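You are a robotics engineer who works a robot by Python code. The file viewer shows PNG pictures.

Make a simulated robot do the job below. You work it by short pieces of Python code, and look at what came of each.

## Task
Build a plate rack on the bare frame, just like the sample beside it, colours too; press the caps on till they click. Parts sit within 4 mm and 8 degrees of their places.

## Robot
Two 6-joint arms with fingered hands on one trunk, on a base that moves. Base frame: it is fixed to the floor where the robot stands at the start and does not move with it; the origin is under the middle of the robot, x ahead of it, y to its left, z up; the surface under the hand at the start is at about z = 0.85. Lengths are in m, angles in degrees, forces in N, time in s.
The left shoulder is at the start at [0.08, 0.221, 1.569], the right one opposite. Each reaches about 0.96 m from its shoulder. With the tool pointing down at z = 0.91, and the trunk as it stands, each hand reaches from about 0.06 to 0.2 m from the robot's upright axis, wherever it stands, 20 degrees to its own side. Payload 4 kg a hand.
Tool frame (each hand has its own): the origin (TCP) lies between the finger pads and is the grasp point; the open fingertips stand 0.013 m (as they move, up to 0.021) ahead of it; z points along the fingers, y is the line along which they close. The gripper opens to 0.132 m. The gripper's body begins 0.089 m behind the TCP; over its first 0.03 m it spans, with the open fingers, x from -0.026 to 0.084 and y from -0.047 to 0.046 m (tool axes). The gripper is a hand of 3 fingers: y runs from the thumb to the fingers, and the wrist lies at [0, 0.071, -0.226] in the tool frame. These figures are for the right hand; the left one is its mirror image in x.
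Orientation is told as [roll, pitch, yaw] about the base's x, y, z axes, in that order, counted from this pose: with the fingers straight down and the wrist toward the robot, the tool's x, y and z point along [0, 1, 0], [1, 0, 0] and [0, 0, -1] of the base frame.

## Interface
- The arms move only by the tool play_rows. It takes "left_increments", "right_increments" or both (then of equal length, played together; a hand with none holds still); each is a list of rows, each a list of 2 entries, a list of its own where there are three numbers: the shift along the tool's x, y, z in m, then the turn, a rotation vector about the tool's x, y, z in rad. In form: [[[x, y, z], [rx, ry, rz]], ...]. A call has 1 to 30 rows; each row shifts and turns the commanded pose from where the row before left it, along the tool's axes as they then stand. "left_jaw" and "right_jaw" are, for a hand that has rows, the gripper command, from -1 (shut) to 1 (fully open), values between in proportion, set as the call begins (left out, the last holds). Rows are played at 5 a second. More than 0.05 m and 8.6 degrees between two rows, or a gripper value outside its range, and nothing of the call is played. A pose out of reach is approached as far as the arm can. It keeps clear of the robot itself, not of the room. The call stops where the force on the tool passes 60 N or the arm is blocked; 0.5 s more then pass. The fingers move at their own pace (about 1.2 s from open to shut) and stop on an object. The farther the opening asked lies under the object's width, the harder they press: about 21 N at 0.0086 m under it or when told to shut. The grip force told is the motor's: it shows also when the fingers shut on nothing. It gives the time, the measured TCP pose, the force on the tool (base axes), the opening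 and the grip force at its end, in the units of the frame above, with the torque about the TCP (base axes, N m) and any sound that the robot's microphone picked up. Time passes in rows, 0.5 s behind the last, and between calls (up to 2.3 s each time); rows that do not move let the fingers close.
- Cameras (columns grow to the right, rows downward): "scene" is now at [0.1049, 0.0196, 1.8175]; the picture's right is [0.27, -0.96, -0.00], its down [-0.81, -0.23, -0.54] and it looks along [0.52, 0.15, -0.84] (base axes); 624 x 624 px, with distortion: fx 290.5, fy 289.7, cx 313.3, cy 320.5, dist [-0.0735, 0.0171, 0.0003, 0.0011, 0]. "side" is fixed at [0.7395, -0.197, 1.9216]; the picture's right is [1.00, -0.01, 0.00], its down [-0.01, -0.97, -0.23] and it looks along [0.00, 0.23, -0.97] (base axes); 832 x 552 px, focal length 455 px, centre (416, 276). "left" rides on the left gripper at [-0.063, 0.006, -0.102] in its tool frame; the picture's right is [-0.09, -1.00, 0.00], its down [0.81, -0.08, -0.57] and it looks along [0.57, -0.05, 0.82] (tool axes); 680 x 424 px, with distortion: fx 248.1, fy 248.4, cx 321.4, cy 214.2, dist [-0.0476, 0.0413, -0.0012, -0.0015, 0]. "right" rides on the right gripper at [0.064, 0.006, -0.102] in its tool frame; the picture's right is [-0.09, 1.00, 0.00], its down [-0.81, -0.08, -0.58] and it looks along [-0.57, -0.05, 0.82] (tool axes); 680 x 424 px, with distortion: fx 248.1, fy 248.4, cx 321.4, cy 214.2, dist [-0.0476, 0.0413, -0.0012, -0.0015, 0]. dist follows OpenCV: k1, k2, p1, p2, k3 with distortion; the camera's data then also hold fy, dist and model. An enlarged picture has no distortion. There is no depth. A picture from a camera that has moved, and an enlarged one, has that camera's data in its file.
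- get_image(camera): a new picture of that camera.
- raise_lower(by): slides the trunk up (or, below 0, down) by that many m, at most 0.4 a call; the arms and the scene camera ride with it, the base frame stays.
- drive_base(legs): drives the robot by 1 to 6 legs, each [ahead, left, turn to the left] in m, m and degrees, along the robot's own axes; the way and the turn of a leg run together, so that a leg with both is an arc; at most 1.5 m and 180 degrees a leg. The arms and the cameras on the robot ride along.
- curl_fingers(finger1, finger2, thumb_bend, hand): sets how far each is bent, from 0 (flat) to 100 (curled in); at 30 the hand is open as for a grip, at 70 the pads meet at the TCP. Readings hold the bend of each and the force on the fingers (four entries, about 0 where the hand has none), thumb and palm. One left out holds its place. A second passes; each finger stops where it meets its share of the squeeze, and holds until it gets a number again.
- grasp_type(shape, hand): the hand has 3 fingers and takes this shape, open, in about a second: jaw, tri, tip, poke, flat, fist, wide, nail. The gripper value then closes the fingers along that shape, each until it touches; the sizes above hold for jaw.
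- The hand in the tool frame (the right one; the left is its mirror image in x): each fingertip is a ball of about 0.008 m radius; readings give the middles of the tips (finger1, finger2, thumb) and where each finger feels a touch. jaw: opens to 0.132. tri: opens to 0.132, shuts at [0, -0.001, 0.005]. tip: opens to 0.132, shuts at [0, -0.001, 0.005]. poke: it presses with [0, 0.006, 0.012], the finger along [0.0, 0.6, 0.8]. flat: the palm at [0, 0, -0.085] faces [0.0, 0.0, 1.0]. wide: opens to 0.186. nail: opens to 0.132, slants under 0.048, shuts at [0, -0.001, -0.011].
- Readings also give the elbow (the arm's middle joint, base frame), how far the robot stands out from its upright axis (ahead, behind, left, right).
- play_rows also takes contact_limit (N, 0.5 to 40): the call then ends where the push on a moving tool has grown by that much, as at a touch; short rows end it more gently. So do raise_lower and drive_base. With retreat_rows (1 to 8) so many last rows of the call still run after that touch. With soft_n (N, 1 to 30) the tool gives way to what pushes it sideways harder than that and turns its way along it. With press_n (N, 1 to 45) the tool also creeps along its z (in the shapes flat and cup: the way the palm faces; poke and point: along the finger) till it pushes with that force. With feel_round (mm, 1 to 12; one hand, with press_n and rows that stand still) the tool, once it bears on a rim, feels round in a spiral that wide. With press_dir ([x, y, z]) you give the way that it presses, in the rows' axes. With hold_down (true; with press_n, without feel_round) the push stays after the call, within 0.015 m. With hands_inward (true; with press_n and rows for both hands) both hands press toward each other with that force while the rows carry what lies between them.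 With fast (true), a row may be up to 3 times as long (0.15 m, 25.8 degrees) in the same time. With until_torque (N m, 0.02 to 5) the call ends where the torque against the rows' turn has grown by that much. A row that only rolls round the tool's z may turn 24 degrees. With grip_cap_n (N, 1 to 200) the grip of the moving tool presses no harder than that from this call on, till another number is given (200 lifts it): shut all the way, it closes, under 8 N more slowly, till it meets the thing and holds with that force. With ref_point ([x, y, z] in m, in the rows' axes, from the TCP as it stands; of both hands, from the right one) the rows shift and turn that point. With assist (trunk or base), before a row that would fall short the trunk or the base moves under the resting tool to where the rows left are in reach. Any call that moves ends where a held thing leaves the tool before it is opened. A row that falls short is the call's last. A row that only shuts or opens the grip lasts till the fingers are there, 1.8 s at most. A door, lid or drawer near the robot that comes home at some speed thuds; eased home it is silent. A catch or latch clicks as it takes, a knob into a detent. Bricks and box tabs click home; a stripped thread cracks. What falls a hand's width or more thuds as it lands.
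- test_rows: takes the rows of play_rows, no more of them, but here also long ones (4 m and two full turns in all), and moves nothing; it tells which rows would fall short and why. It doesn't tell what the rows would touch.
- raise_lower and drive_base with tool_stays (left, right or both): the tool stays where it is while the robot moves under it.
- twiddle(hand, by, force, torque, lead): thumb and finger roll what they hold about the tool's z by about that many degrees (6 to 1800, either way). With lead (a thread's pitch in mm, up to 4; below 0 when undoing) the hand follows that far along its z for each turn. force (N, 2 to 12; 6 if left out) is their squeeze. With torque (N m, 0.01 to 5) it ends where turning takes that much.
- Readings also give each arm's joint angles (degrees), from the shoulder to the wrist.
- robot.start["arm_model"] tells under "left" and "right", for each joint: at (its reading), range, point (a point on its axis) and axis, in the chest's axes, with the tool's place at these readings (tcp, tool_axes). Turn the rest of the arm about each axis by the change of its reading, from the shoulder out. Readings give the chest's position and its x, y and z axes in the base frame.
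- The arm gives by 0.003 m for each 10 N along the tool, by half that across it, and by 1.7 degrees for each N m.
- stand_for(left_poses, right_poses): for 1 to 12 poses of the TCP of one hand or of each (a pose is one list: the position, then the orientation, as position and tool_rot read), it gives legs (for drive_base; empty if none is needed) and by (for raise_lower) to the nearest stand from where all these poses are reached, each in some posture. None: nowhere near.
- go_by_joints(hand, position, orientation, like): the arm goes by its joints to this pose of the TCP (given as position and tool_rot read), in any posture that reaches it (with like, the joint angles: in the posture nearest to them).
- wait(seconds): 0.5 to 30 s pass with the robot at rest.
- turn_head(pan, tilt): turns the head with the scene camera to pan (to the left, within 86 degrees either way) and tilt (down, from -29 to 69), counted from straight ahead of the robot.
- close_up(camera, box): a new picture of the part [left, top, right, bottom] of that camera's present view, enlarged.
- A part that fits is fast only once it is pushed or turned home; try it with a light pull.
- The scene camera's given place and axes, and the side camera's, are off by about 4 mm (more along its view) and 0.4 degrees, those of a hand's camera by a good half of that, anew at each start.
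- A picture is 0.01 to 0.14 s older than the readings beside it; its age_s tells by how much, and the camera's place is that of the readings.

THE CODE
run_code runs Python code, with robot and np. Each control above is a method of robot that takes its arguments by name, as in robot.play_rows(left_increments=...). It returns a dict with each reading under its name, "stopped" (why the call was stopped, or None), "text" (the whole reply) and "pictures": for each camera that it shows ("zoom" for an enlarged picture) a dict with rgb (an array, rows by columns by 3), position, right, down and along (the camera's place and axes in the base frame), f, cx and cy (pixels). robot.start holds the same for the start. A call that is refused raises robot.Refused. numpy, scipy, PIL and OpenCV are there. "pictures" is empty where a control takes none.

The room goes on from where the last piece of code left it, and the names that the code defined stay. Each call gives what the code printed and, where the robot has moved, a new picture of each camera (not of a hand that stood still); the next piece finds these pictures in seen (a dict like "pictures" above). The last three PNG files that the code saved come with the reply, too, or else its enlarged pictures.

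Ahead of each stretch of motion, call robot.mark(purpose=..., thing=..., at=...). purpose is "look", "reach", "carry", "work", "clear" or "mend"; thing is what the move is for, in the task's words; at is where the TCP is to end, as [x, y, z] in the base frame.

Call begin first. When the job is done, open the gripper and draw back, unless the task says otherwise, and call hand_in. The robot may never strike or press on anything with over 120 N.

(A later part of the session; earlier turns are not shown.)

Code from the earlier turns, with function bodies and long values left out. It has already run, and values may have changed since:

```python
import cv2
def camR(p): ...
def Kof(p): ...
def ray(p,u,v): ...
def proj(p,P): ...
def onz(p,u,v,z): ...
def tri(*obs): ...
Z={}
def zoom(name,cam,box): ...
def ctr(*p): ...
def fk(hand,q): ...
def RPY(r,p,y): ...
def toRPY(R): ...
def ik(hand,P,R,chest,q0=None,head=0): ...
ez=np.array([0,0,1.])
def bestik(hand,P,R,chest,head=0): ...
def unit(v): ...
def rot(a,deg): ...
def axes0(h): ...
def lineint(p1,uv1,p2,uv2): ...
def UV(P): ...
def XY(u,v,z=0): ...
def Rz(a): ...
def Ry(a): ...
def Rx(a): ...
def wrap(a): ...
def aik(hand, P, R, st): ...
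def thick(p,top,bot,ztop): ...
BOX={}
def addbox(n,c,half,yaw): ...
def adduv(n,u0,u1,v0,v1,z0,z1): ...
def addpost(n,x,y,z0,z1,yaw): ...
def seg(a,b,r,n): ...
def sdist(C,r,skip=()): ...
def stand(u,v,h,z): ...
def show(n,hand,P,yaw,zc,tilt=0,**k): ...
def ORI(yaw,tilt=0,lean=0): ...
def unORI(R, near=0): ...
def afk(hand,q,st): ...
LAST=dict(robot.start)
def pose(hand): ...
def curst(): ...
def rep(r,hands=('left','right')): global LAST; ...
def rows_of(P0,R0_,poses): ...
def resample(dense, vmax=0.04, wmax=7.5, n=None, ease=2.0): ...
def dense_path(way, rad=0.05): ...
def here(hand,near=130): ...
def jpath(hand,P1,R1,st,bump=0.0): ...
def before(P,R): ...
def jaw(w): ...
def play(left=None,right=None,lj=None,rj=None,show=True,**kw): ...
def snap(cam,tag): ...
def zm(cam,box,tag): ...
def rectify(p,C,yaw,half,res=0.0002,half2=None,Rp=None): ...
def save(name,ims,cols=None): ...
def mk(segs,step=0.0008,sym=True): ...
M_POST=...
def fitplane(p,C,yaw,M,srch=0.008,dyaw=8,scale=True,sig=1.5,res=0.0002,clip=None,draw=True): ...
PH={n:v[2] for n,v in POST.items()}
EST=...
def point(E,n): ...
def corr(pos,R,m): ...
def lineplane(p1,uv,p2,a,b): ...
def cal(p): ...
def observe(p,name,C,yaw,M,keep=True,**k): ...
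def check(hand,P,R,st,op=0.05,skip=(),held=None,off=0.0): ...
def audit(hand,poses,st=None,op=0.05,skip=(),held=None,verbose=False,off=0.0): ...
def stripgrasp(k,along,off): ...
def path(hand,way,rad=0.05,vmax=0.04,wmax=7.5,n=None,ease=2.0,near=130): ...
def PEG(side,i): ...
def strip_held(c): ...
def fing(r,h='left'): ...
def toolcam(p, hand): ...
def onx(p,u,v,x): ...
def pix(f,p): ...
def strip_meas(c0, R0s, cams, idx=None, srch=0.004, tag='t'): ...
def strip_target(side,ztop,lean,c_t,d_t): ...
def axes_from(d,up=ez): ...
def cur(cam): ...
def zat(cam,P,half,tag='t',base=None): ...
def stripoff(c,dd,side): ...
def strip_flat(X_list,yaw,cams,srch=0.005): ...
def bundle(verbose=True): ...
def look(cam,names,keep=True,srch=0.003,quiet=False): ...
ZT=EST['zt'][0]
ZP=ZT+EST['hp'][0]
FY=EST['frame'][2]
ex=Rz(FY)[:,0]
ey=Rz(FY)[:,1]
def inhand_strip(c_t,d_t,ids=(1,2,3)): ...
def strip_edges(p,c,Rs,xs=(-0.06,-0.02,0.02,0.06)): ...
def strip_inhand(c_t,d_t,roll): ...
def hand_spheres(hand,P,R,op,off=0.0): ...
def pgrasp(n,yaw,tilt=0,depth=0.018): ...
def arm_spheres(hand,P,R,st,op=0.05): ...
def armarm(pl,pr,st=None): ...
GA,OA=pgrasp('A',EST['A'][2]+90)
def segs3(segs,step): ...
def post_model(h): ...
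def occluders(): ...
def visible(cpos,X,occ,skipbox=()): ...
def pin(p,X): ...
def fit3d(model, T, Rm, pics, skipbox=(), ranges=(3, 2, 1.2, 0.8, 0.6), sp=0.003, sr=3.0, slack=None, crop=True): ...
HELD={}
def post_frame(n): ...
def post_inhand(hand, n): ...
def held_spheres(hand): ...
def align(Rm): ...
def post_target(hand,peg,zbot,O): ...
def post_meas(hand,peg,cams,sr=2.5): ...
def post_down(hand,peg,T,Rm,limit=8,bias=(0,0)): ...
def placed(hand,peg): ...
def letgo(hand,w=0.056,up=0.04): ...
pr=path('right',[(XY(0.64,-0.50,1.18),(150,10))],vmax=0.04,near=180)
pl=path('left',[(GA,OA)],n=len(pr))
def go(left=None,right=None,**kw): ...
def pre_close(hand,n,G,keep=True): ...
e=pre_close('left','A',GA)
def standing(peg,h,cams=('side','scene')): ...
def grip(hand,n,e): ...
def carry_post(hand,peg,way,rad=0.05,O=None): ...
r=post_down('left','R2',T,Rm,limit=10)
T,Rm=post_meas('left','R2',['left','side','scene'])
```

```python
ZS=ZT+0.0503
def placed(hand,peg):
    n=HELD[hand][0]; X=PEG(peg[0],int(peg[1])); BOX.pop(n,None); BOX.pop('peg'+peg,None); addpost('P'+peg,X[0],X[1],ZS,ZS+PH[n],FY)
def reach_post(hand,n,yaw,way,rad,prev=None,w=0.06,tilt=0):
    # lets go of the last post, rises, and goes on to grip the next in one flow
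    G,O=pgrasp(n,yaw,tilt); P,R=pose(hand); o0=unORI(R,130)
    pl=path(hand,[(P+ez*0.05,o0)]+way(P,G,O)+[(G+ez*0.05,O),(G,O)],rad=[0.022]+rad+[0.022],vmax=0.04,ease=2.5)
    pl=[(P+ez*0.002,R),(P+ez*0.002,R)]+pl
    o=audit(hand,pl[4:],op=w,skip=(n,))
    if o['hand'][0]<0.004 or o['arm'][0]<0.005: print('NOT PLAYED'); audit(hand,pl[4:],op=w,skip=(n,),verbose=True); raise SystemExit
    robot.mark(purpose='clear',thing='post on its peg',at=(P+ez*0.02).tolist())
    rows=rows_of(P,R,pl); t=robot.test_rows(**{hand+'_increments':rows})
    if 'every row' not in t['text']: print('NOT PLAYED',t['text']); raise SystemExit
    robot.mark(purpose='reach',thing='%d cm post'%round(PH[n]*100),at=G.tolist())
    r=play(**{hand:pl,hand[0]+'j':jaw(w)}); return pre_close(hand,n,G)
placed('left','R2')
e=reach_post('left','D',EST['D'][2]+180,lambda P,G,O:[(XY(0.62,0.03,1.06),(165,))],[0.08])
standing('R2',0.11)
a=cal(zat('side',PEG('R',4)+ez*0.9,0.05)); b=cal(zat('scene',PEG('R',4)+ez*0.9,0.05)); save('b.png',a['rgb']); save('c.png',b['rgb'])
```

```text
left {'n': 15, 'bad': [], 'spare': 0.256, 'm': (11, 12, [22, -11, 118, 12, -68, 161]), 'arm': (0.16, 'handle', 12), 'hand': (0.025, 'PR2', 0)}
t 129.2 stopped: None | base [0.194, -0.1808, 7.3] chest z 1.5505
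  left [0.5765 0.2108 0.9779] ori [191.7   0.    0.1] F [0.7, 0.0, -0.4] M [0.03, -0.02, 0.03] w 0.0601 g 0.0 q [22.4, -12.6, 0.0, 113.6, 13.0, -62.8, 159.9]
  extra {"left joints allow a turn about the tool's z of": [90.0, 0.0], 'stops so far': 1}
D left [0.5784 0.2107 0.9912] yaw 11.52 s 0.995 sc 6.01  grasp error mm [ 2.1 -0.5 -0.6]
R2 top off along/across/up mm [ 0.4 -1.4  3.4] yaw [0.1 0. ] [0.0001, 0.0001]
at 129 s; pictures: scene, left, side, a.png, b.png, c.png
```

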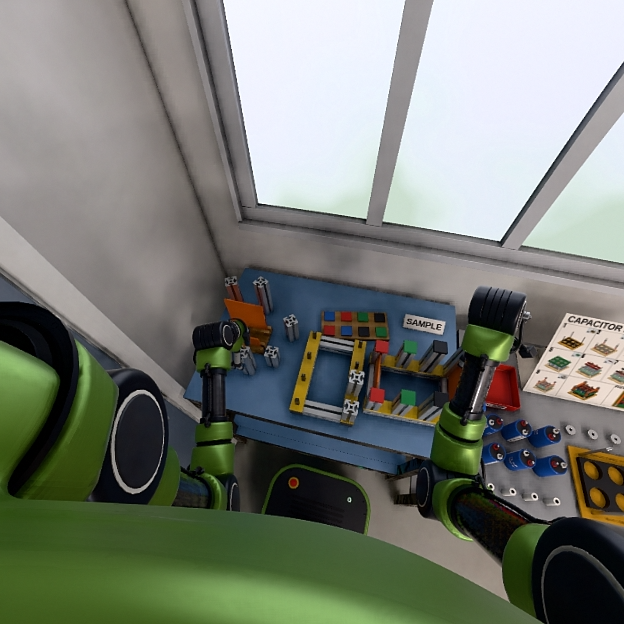

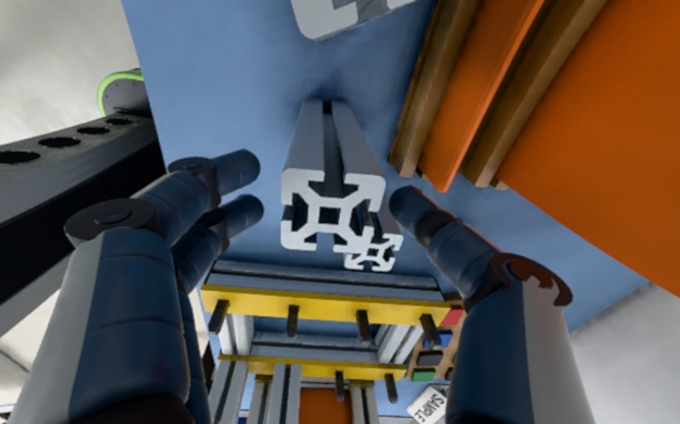

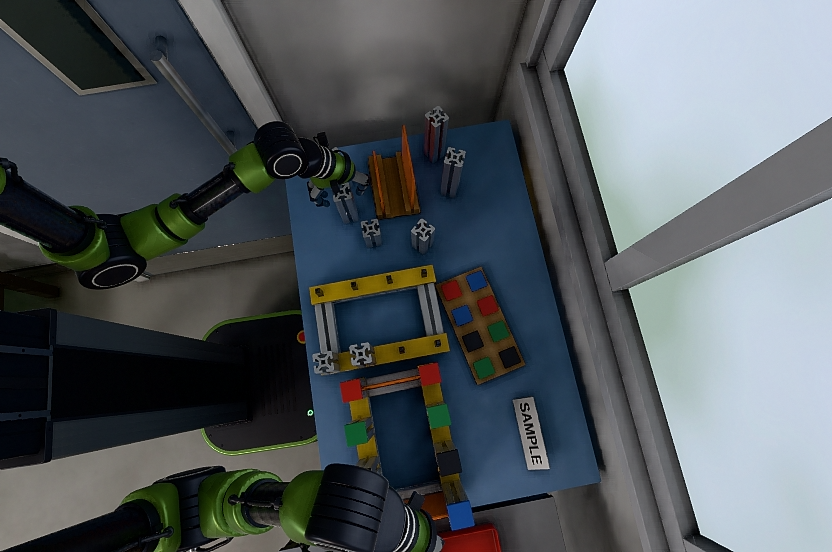

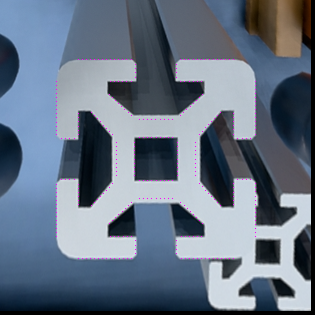

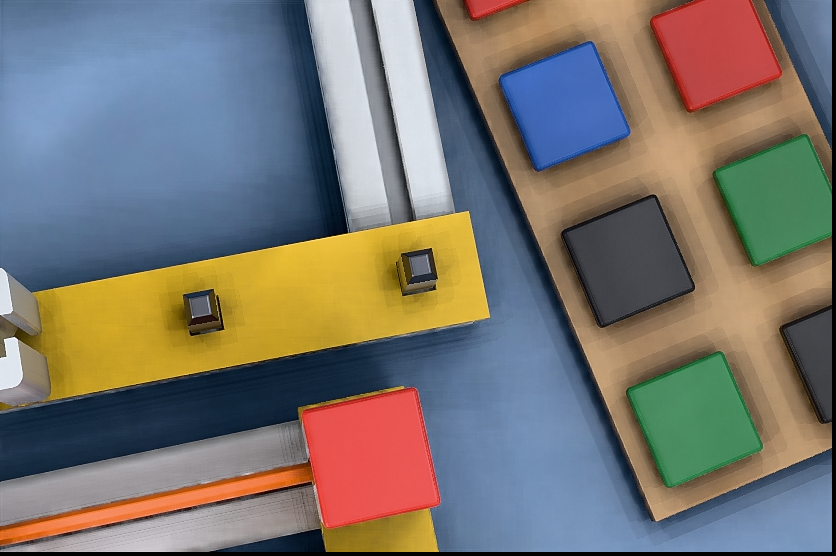

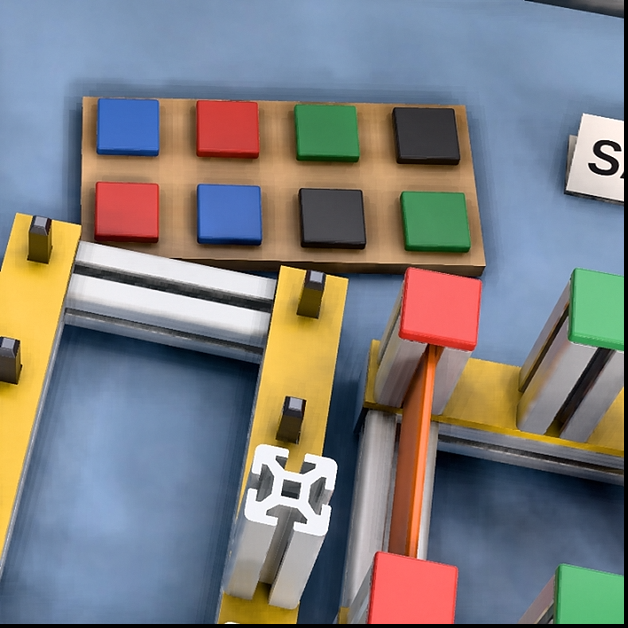

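```python
print('my strip',tri((a,469,211),(b,281,266)),tri((a,490,318),(b,349,278)))
print('sample cap',tri((a,417,388),(b,407,268)),tri((a,440,505),(b,482,275)),'sample strip',tri((a,404,387),(b,373,341)))
print('tray cap',tri((a,594,41),(b,198,184)),'tray',tri((a,653,519),(b,486,265)))
grip('left','D',e)
T,Rm=carry_post('left','R3',lambda P,Ph:[(P+ez*0.11,(186,)),(XY(0.66,-0.10,1.088),(125,))],rad=[0.04,0.08,0.016])
```

```text
my strip (array([ 0.8061, -0.0916,  0.9014]), [0.0001, 0.0001]) (array([ 0.8126, -0.1313,  0.9038]), [0.0, 0.0])
sample cap (array([ 0.781 , -0.1598,  0.9887]), [0.0001, 0.0001]) (array([ 0.7874, -0.1978,  0.9968]), [0.0006, 0.0006]) sample strip (array([ 0.7803, -0.1561,  0.9003]), [0.0002, 0.0002])
tray cap (array([ 0.8587, -0.0229,  0.8719]), [0.0, 0.0]) tray (array([ 0.8741, -0.205 ,  0.8692]), [0.0004, 0.0004])
t 130.7 stopped: None | base [0.194, -0.1808, 7.3] chest z 1.5504
  left [0.5798 0.2112 0.977 ] ori [191.7   0.    0.1] F [0.1, -0.9, 0.4] M [-0.03, -0.04, 0.01] w 0.0325 g 20.7 q [22.3, -12.2, 0.0, 113.0, 13.0, -62.6, 159.9]
  extra {'left_mean force': [-0.36, -0.01, 0.28], 'left_touch': [[-0.0123, 0.0175, 0.0055], [0.0116, 0.0162, 0.0045], [-0.0003, -0.0228, 0.0014]], 'right_mean force': [0.13, -0.15, 0.04], "left joints allow a turn about the tool's z of": [90.0, 0.0], 'stops so far': 1}
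  bend [61.0, 62.0, 60.0] ff [6.1, 7.3, 0.1, 0.0, 38.7, 0.1] tips [[-0.0118, 0.0218, 0.0046], [0.0125, 0.0217, 0.006], [-0.0002, -0.0219, 0.0025]] touch [[-0.0123, 0.0175, 0.0055], [0.0116, 0.0162, 0.0045], [-0.0003, -0.0228, 0.0014]]
  fit n [400] median mm 0.06 shifts [[-0.0, 0.0, 0.0]]
  top in tool [-0.0003 -0.0032 -0.014 ] axis tilt deg [ 0.7392 -0.23  ] yaw 13.180174128272107
left {'n': 15, 'bad': [], 'spare': 0.211, 'm': (12, 0, [22, -11, 116, 13, -67, 160]), 'arm': (0.159, 'handle', 1), 'hand': (0.04, 'E', 0), 'held': (0.024, 'pegL3', 9)}
t 134.8 stopped: None | base [0.194, -0.1808, 7.3] chest z 1.5502
  left [ 0.7048 -0.1242  1.0729] ori [97.79  0.5   0.6 ] F [0.6, 0.6, -2.0] M [-0.01, 0.0, 0.01] w 0.0317 g 21.3 q [-19.9, 14.4, 0.0, 99.3, 38.0, -95.9, 120.6]
  extra {'left_touch': [[-0.0125, 0.0153, 0.0054], [0.0108, 0.0157, 0.0056], [-0.0001, -0.0231, 0.0035]], "left joints allow a turn about the tool's z of": [30.0, -50.0], 'stops so far': 1}
  fit n [389, 0, 405] median mm 0.08 shifts [[0.4, -1.1, 0.0], [0.0, 0.0, 0.0], [-0.0, 0.0, 0.0]]
  bottom off along/across/up mm [ 0.13 -0.41  8.68] rot deg [ 0.33  0.33 -0.98] | in tool [-0.0019 -0.0048 -0.015 ]
at 135 s; pictures: scene, left, side, a.png
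```

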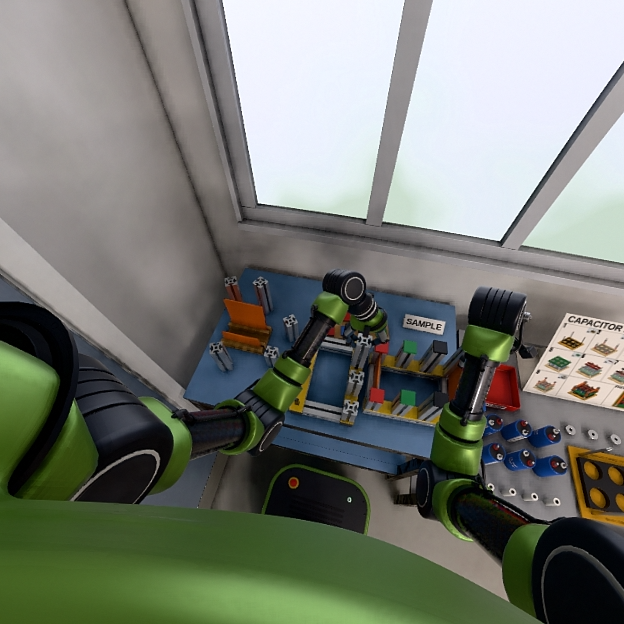

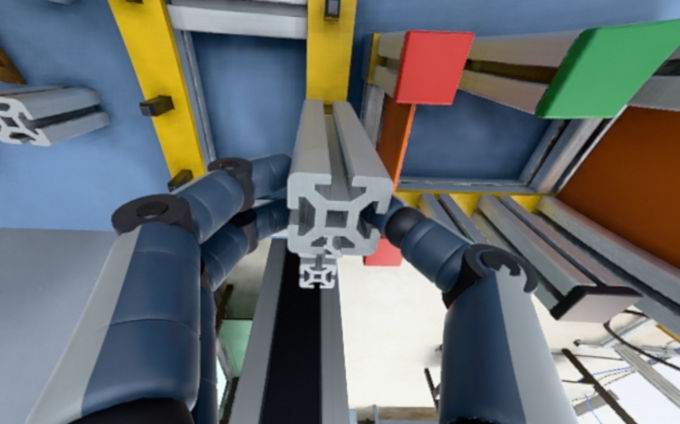

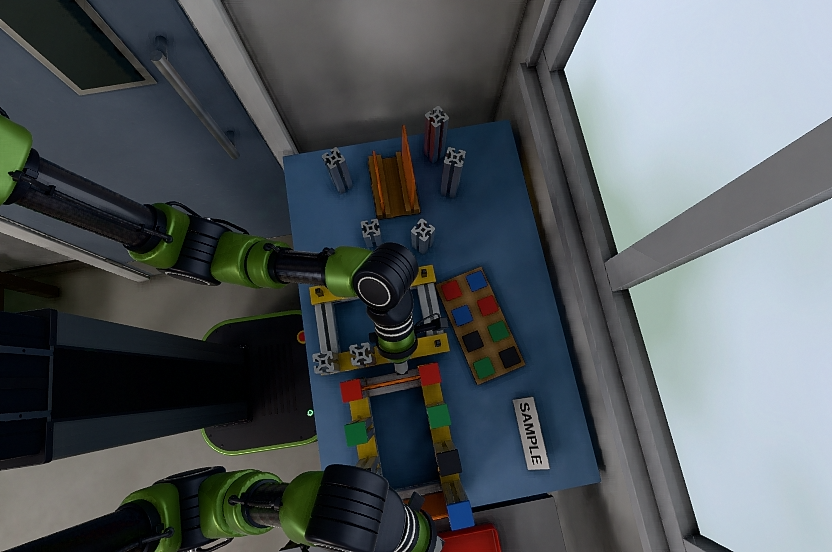

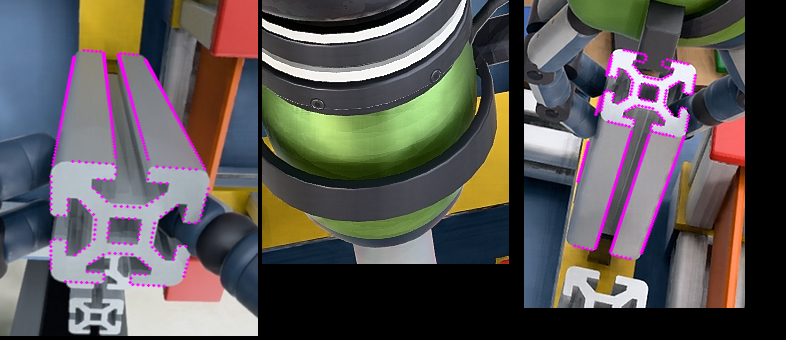

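```python
def post_down(hand,peg,T,Rm,limit=10,bias=(0,0)):
    n=HELD[hand][0]; h=PH[n]; P,R=pose(hand); dR=align(Rm); B=T-Rm[:,2]*h
    Bt=PEG(peg[0],int(peg[1]))+ez*B[2]+ex*bias[0]+ey*bias[1]; P1=Bt+dR@(P-B); R1=dR@R
    gap=B[2]-ZP; tot=B[2]-ZS
    ds=[min(0.001,gap*0.2),gap*0.5,gap+0.001,gap+0.004,gap+0.007]+list(np.arange(gap+0.012,tot-0.003,0.005))+[tot-0.001,tot+0.002,tot+0.0045,tot+0.007]
    r=play(**{hand:[(P1-ez*d,R1) for d in ds]},contact_limit=limit); print('  went down %.1f of %.1f mm'%((P-pose(hand)[0])[2]*1e3,tot*1e3))
    T,Rm=post_meas(hand,peg,[hand,'side','scene']); B=T-Rm[:,2]*h
    if abs(B[2]-ZS)>0.0025: print('NOT SEATED'); raise SystemExit
    placed(hand,peg)
def rep(r,hands=('left','right')):
    global LAST
    LAST=r
    st=r['stopped']; print('t',r['time_s'],'stop:',None if not st else st[:75],'| chest z',r['chest position'][2])
    for h in hands:
        P,R=pose(h); print(' ',h,P,'ori',np.round(unORI(R,150),1),'F',r[h+'_ft_force'],'M',r[h+'_moment'],'w',r[h+'_grip_width'],'g',r[h+'_finger_force'],'q',np.round(r[h+'_joint angles']).astype(int)[[0,1,3,4,5,6]])
    ext={k:v for k,v in r.items() if k not in robot.start and not any(s in k for s in ('touch','allow','stops so far','stopped in','mean force'))}
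    if ext: print('  extra',ext)
    return r
post_down('left','R3',T,Rm)
e=reach_post('left','E',EST['E'][2]+90,lambda P,G,O:[(XY(0.63,0.08,1.075),(120,))],[0.08])
standing('R3',0.14)
```

```text
t 138.3 stop: stopped in row 14 (left hand): the force on the tool changed by as much as  | chest z 1.55
  left [ 0.7042 -0.1237  1.0278] ori [98.9 -0.1  1.2] F [-0.2, 0.2, -0.1] M [-0.02, 0.02, 0.0] w 0.0318 g 20.9 q [-20  12  94  38 -89 116]
  went down 45.1 of 46.5 mm
  fit n [392, 0, 369] median mm 0.08 shifts [[0.2, -0.4, -0.0], [0.0, 0.0, 0.0], [0.0, 0.0, 0.0]]
  bottom off along/across/up mm [  0.71  -0.67 -37.55] rot deg [0.13 0.04 0.29] | in tool [-0.0023 -0.0053 -0.0138]
left {'n': 14, 'bad': [], 'spare': 0.185, 'm': (2, 10, [37, 4, 106, 43, -113, 95]), 'arm': (0.083, 'door', 11), 'hand': (0.023, 'PR3', 0)}
t 142.5 stop: None | chest z 1.5503
  left [0.5542 0.2968 0.9783] ori [123.7   0.4  -2. ] F [-1.1, 1.9, 0.7] M [0.08, 0.05, -0.01] w 0.0659 g 0.0 q [  40    4   97   39 -108   86]
E left [0.5567 0.2923 0.9911] yaw 34.30 s 1.040 sc 0.44  grasp error mm [ 4.3 -3.1  2.5]
R3 top off along/across/up mm [1.3 1.9 4.2] yaw [0.3 3.1] [0.0013, 0.0013]
at 143 s; pictures: scene, left, side, a.png
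```

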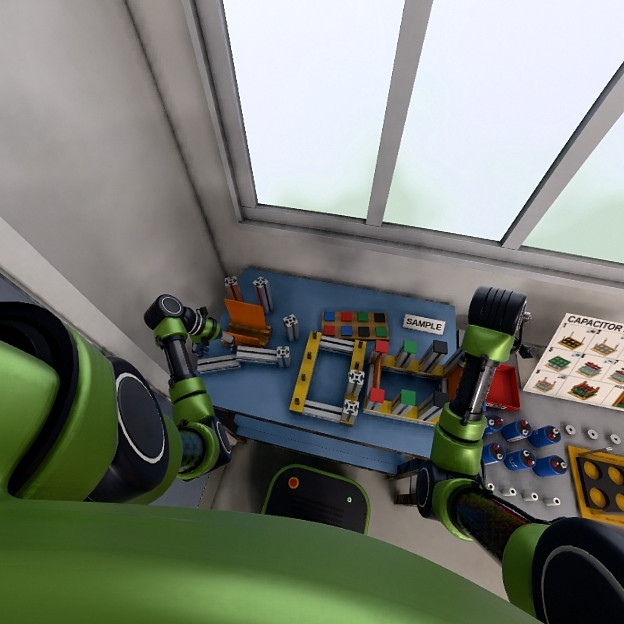

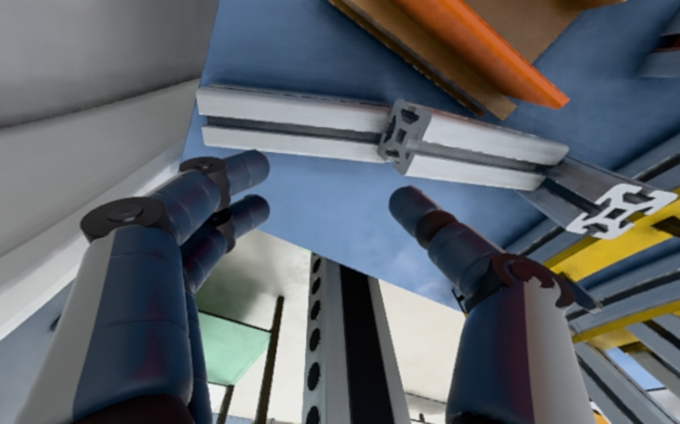

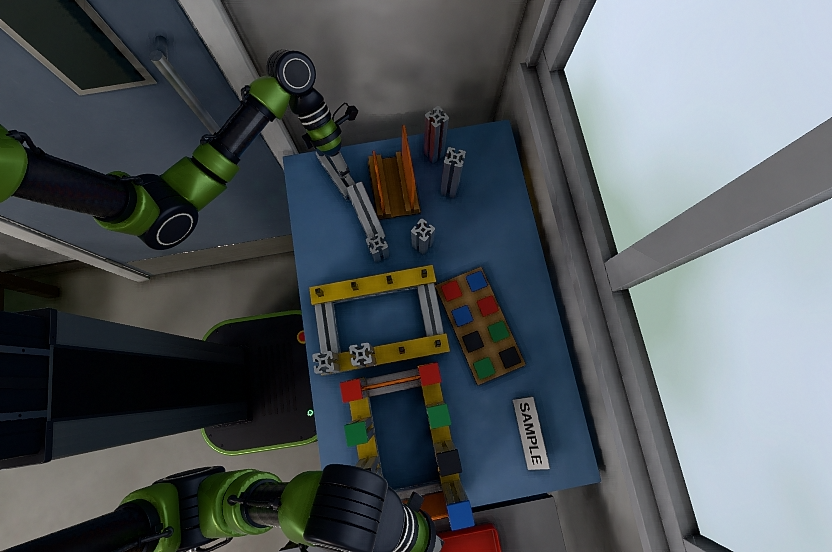

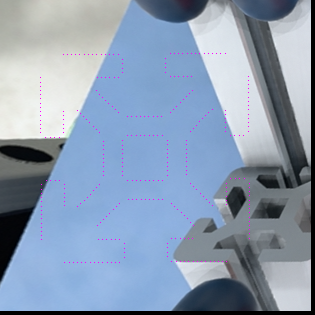

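```python
print({k:v for k,v in LAST.items() if k not in robot.start}); fing(LAST)
a=zm('side',[290,120,450,280],'m1'); b=zm('scene',[185,290,305,410],'m2'); c=zm('left',[170,20,680,330],'m3')
```

```text
{'left_touch': [[-0.0121, 0.0371, 0.01], [0.0109, 0.0362, 0.0096], None], "left joints allow a turn about the tool's z of": [10.0, -80.0], 'stops so far': 1}
  bend [50.0, 50.0, 49.0] ff [1.9, 1.9, 0.0, 0.0, 0.1, 0.0] tips [[-0.0118, 0.0409, 0.0059], [0.0119, 0.0417, 0.0061], [-0.0003, -0.0421, 0.0034]] touch [[-0.0121, 0.0371, 0.01], [0.0109, 0.0362, 0.0096], None]
at 143 s; pictures: 465_zoom.png, 466_zoom.png, 467_zoom.png
```

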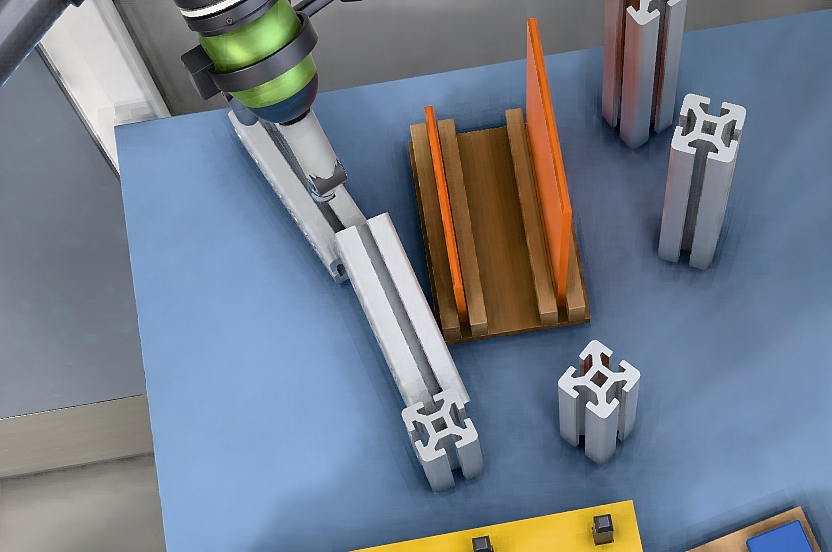

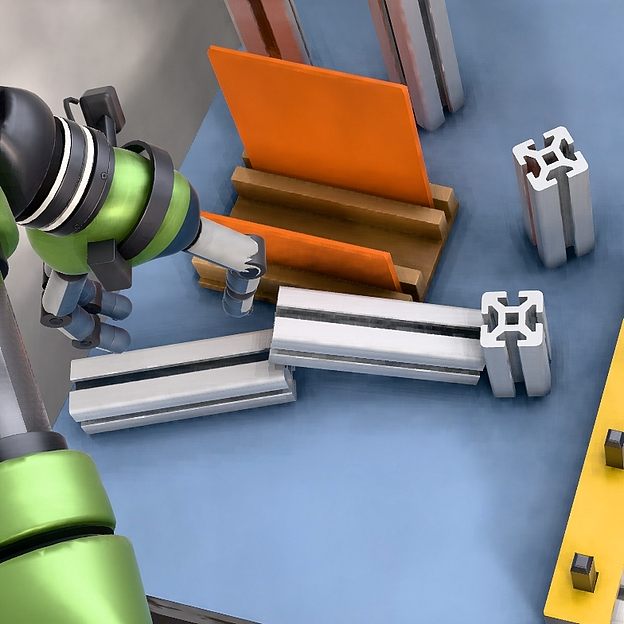

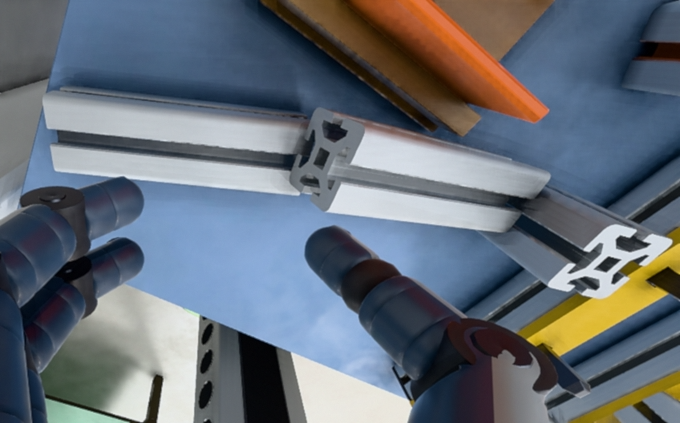

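```python
a,b,c=cal(Z['m1']),cal(Z['m2']),cal(Z['m3'])
print('X2 top face corners',[UV(tri((a,*p),(b,*q))[0]) for p,q in [((335,234),(272,345)),((387,213),(279,286))]],UV(tri((a,470,402),(c,551,173))[0]))
print('X1',[UV(tri((a,*p),(b,*q))[0]) for p,q in [((228,112),(70,392))]],UV(onz(b,70,360,0.891)),UV(onz(b,70,416,0.891)),UV(onz(b,292,388,0.891)))
print('B',UV(tri((a,437,423),(b,512,319))[0]))
z1=zm('left',[365,85,455,185],'e1'); z2=zm('side',[325,170,385,215],'e2'); z3=zm('scene',[215,335,267,387],'e3')
```

```text
X2 top face corners [array([0.61  , 0.1598, 0.9198]), array([0.6479, 0.1672, 0.9274])] [0.6832 0.0367 0.8871]
X1 [array([0.5479, 0.2701, 0.9164])] [0.578  0.2975 0.891 ] [0.5412 0.2793 0.891 ] [0.5949 0.1455 0.891 ]
B [0.6596 0.0098 0.9333]
at 143 s; pictures: 468_zoom.png, 469_zoom.png, 470_zoom.png
```

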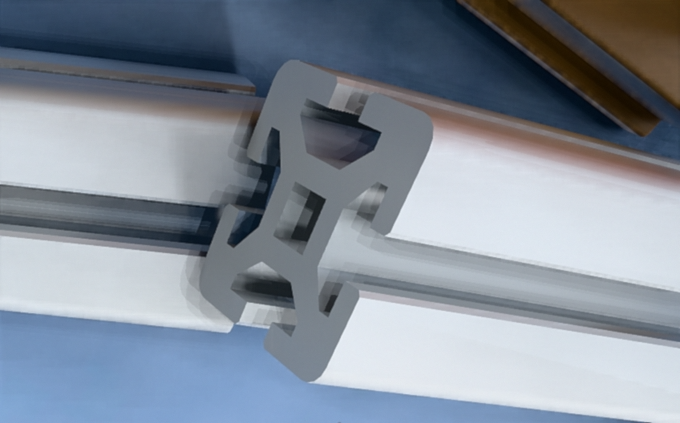

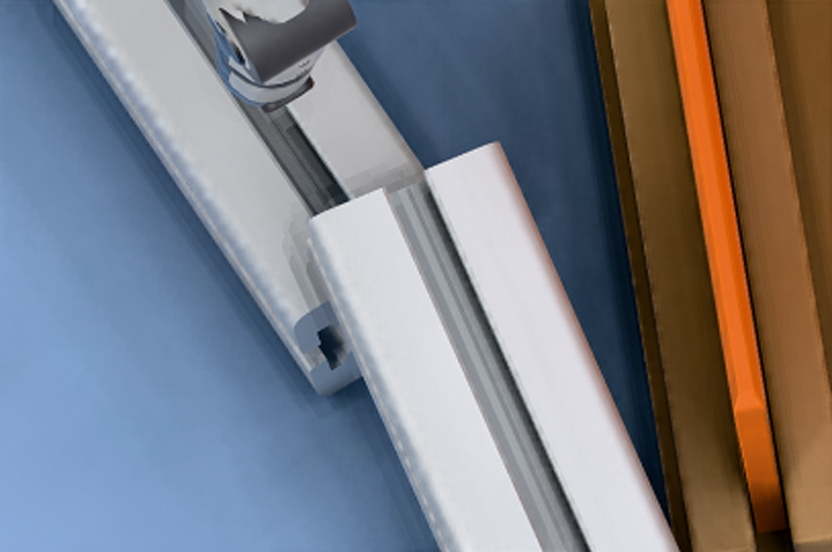

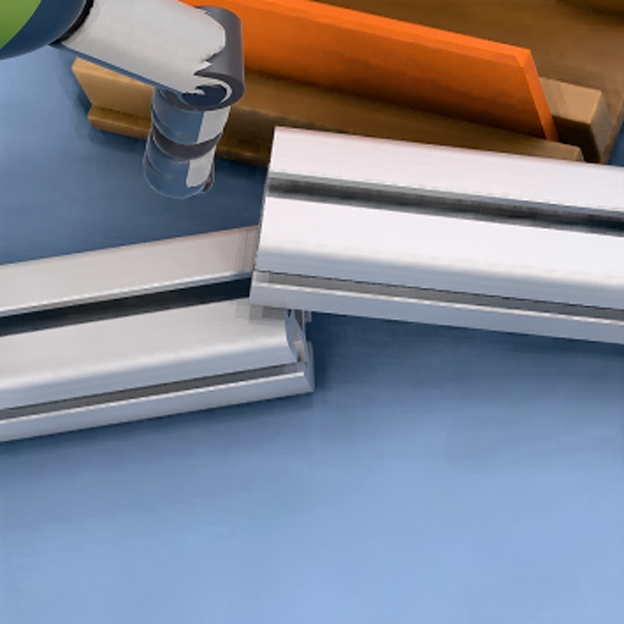

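```python
for n in ('D','E','PR3'): BOX.pop(n,None)
addbox('pegR3',PEG('R',3)+ez*0.915,[0.006,0.006,0.024],FY)
PH2={'X1':0.14,'X2':0.14}
def frame_from(axis,roll=0):
    z=unit(axis); x=unit(np.cross(z,ez)); return np.c_[x,np.cross(z,x),z]@Rz(roll)
LY={}
pics=[cal(zat('side',XY(0.61,0.16,0.88),0.16)),cal(zat('scene',XY(0.61,0.16,0.88),0.15)),cal(zm('left',[170,20,680,330],'m3'))]
T1=XY(0.5596,0.2884,0.8712); F1=XY(0.613,0.153,0.8712); R1_=frame_from(T1-F1)
T2=XY(0.630,0.169,0.905); F2=XY(0.667,0.037,0.870); R2_=frame_from(T2-F2,0)
BOX['X2']=(T2-R2_[:,2]*0.07,np.array([0.02,0.02,0.07]),R2_); BOX.pop('B'); addpost('B',*XY(0.6596,0.0098)[:2],ZT,ZT+0.08,15)
out=[]
for n,T,Rm in (('X2',T2,R2_),('X1',T1,R1_)):
    T,Rm,ims=fit3d(post_model(0.14),T,Rm,pics,(n,),ranges=(6,5,4,3,2,1.2,0.8,0.6),sp=0.01,sr=10); out+=ims; LY[n]=(T,Rm)
    BOX[n]=(T-Rm[:,2]*0.07,np.array([0.02,0.02,0.07]),Rm); print(n,'top',UV(T),'foot',UV(T-Rm[:,2]*0.14),'pitch',np.degrees(np.arcsin(Rm[2,2])),'yaw',np.degrees(np.arctan2(Rm[1,2],Rm[0,2])),'roll',np.degrees(np.arcsin(Rm[2,0])))
save('a.png',[cv2.resize(i,None,fx=min(1,420/max(i.shape)),fy=min(1,420/max(i.shape)),interpolation=cv2.INTER_AREA) for i in out],3)
ob=[]
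for c in ('side','scene'):
    X=XY(0.6596,0.0098,ZT+0.08); p=cal(zat(c,X,0.035)); f=fitplane(p,X,17,M_POST,srch=0.004,dyaw=12); ob.append(pix(f,p)); print(c,UV(f['X']),f['yaw'],f['score'])
XB=tri(*ob)[0]; print('B',UV(XB)); YB=f['yaw']
```

```text
fit n [250, 401, 406] median mm 0.16 shifts [[0.0, 0.0, 0.0], [-0.0, 0.0, -0.0], [0.4, -0.6, 0.6]]
X2 top [0.6273 0.1662 0.911 ] foot [0.6622 0.0371 0.8697] pitch 17.15472767602332 yaw 114.02261399463767 roll -2.2514377457200343
  fit n [135, 399, 256] median mm 0.38 shifts [[0.1, 0.0, 0.0], [-0.0, -0.0, -0.0], [-1.2, -0.7, 0.3]]
X1 top [0.5646 0.2858 0.8677] foot [0.6158 0.156  0.8796] pitch -4.890283904826248 yaw 120.42565689323146 roll 1.4024215072578547
side [0.6611 0.0098 0.9312] 24.712351107189953 5.673163579571816
scene [0.6606 0.0097 0.9312] 24.779513204636245 5.804448904446308
B [0.661  0.01   0.9302]
at 143 s; pictures: a.png
```

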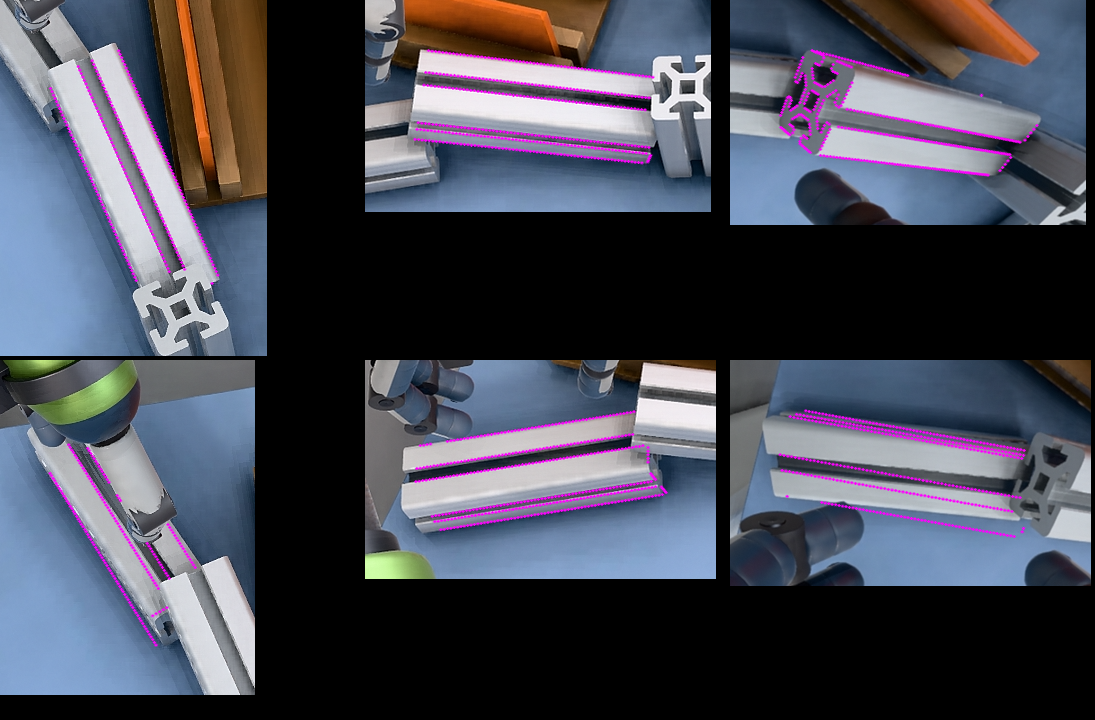

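```python
import inspect
from PIL import Image
ps=cur('side'); pc=cur('scene'); pl=cur('left')
Image.fromarray(ps['rgb']).resize((1664,1104),Image.LANCZOS).save('a.png')
Image.fromarray(pc['rgb']).resize((1248,1248),Image.LANCZOS).save('b.png')
Image.fromarray(pl['rgb']).resize((1360,848),Image.LANCZOS).save('c.png')
```

```text
at 143 s; pictures: a.png, b.png, c.png
```

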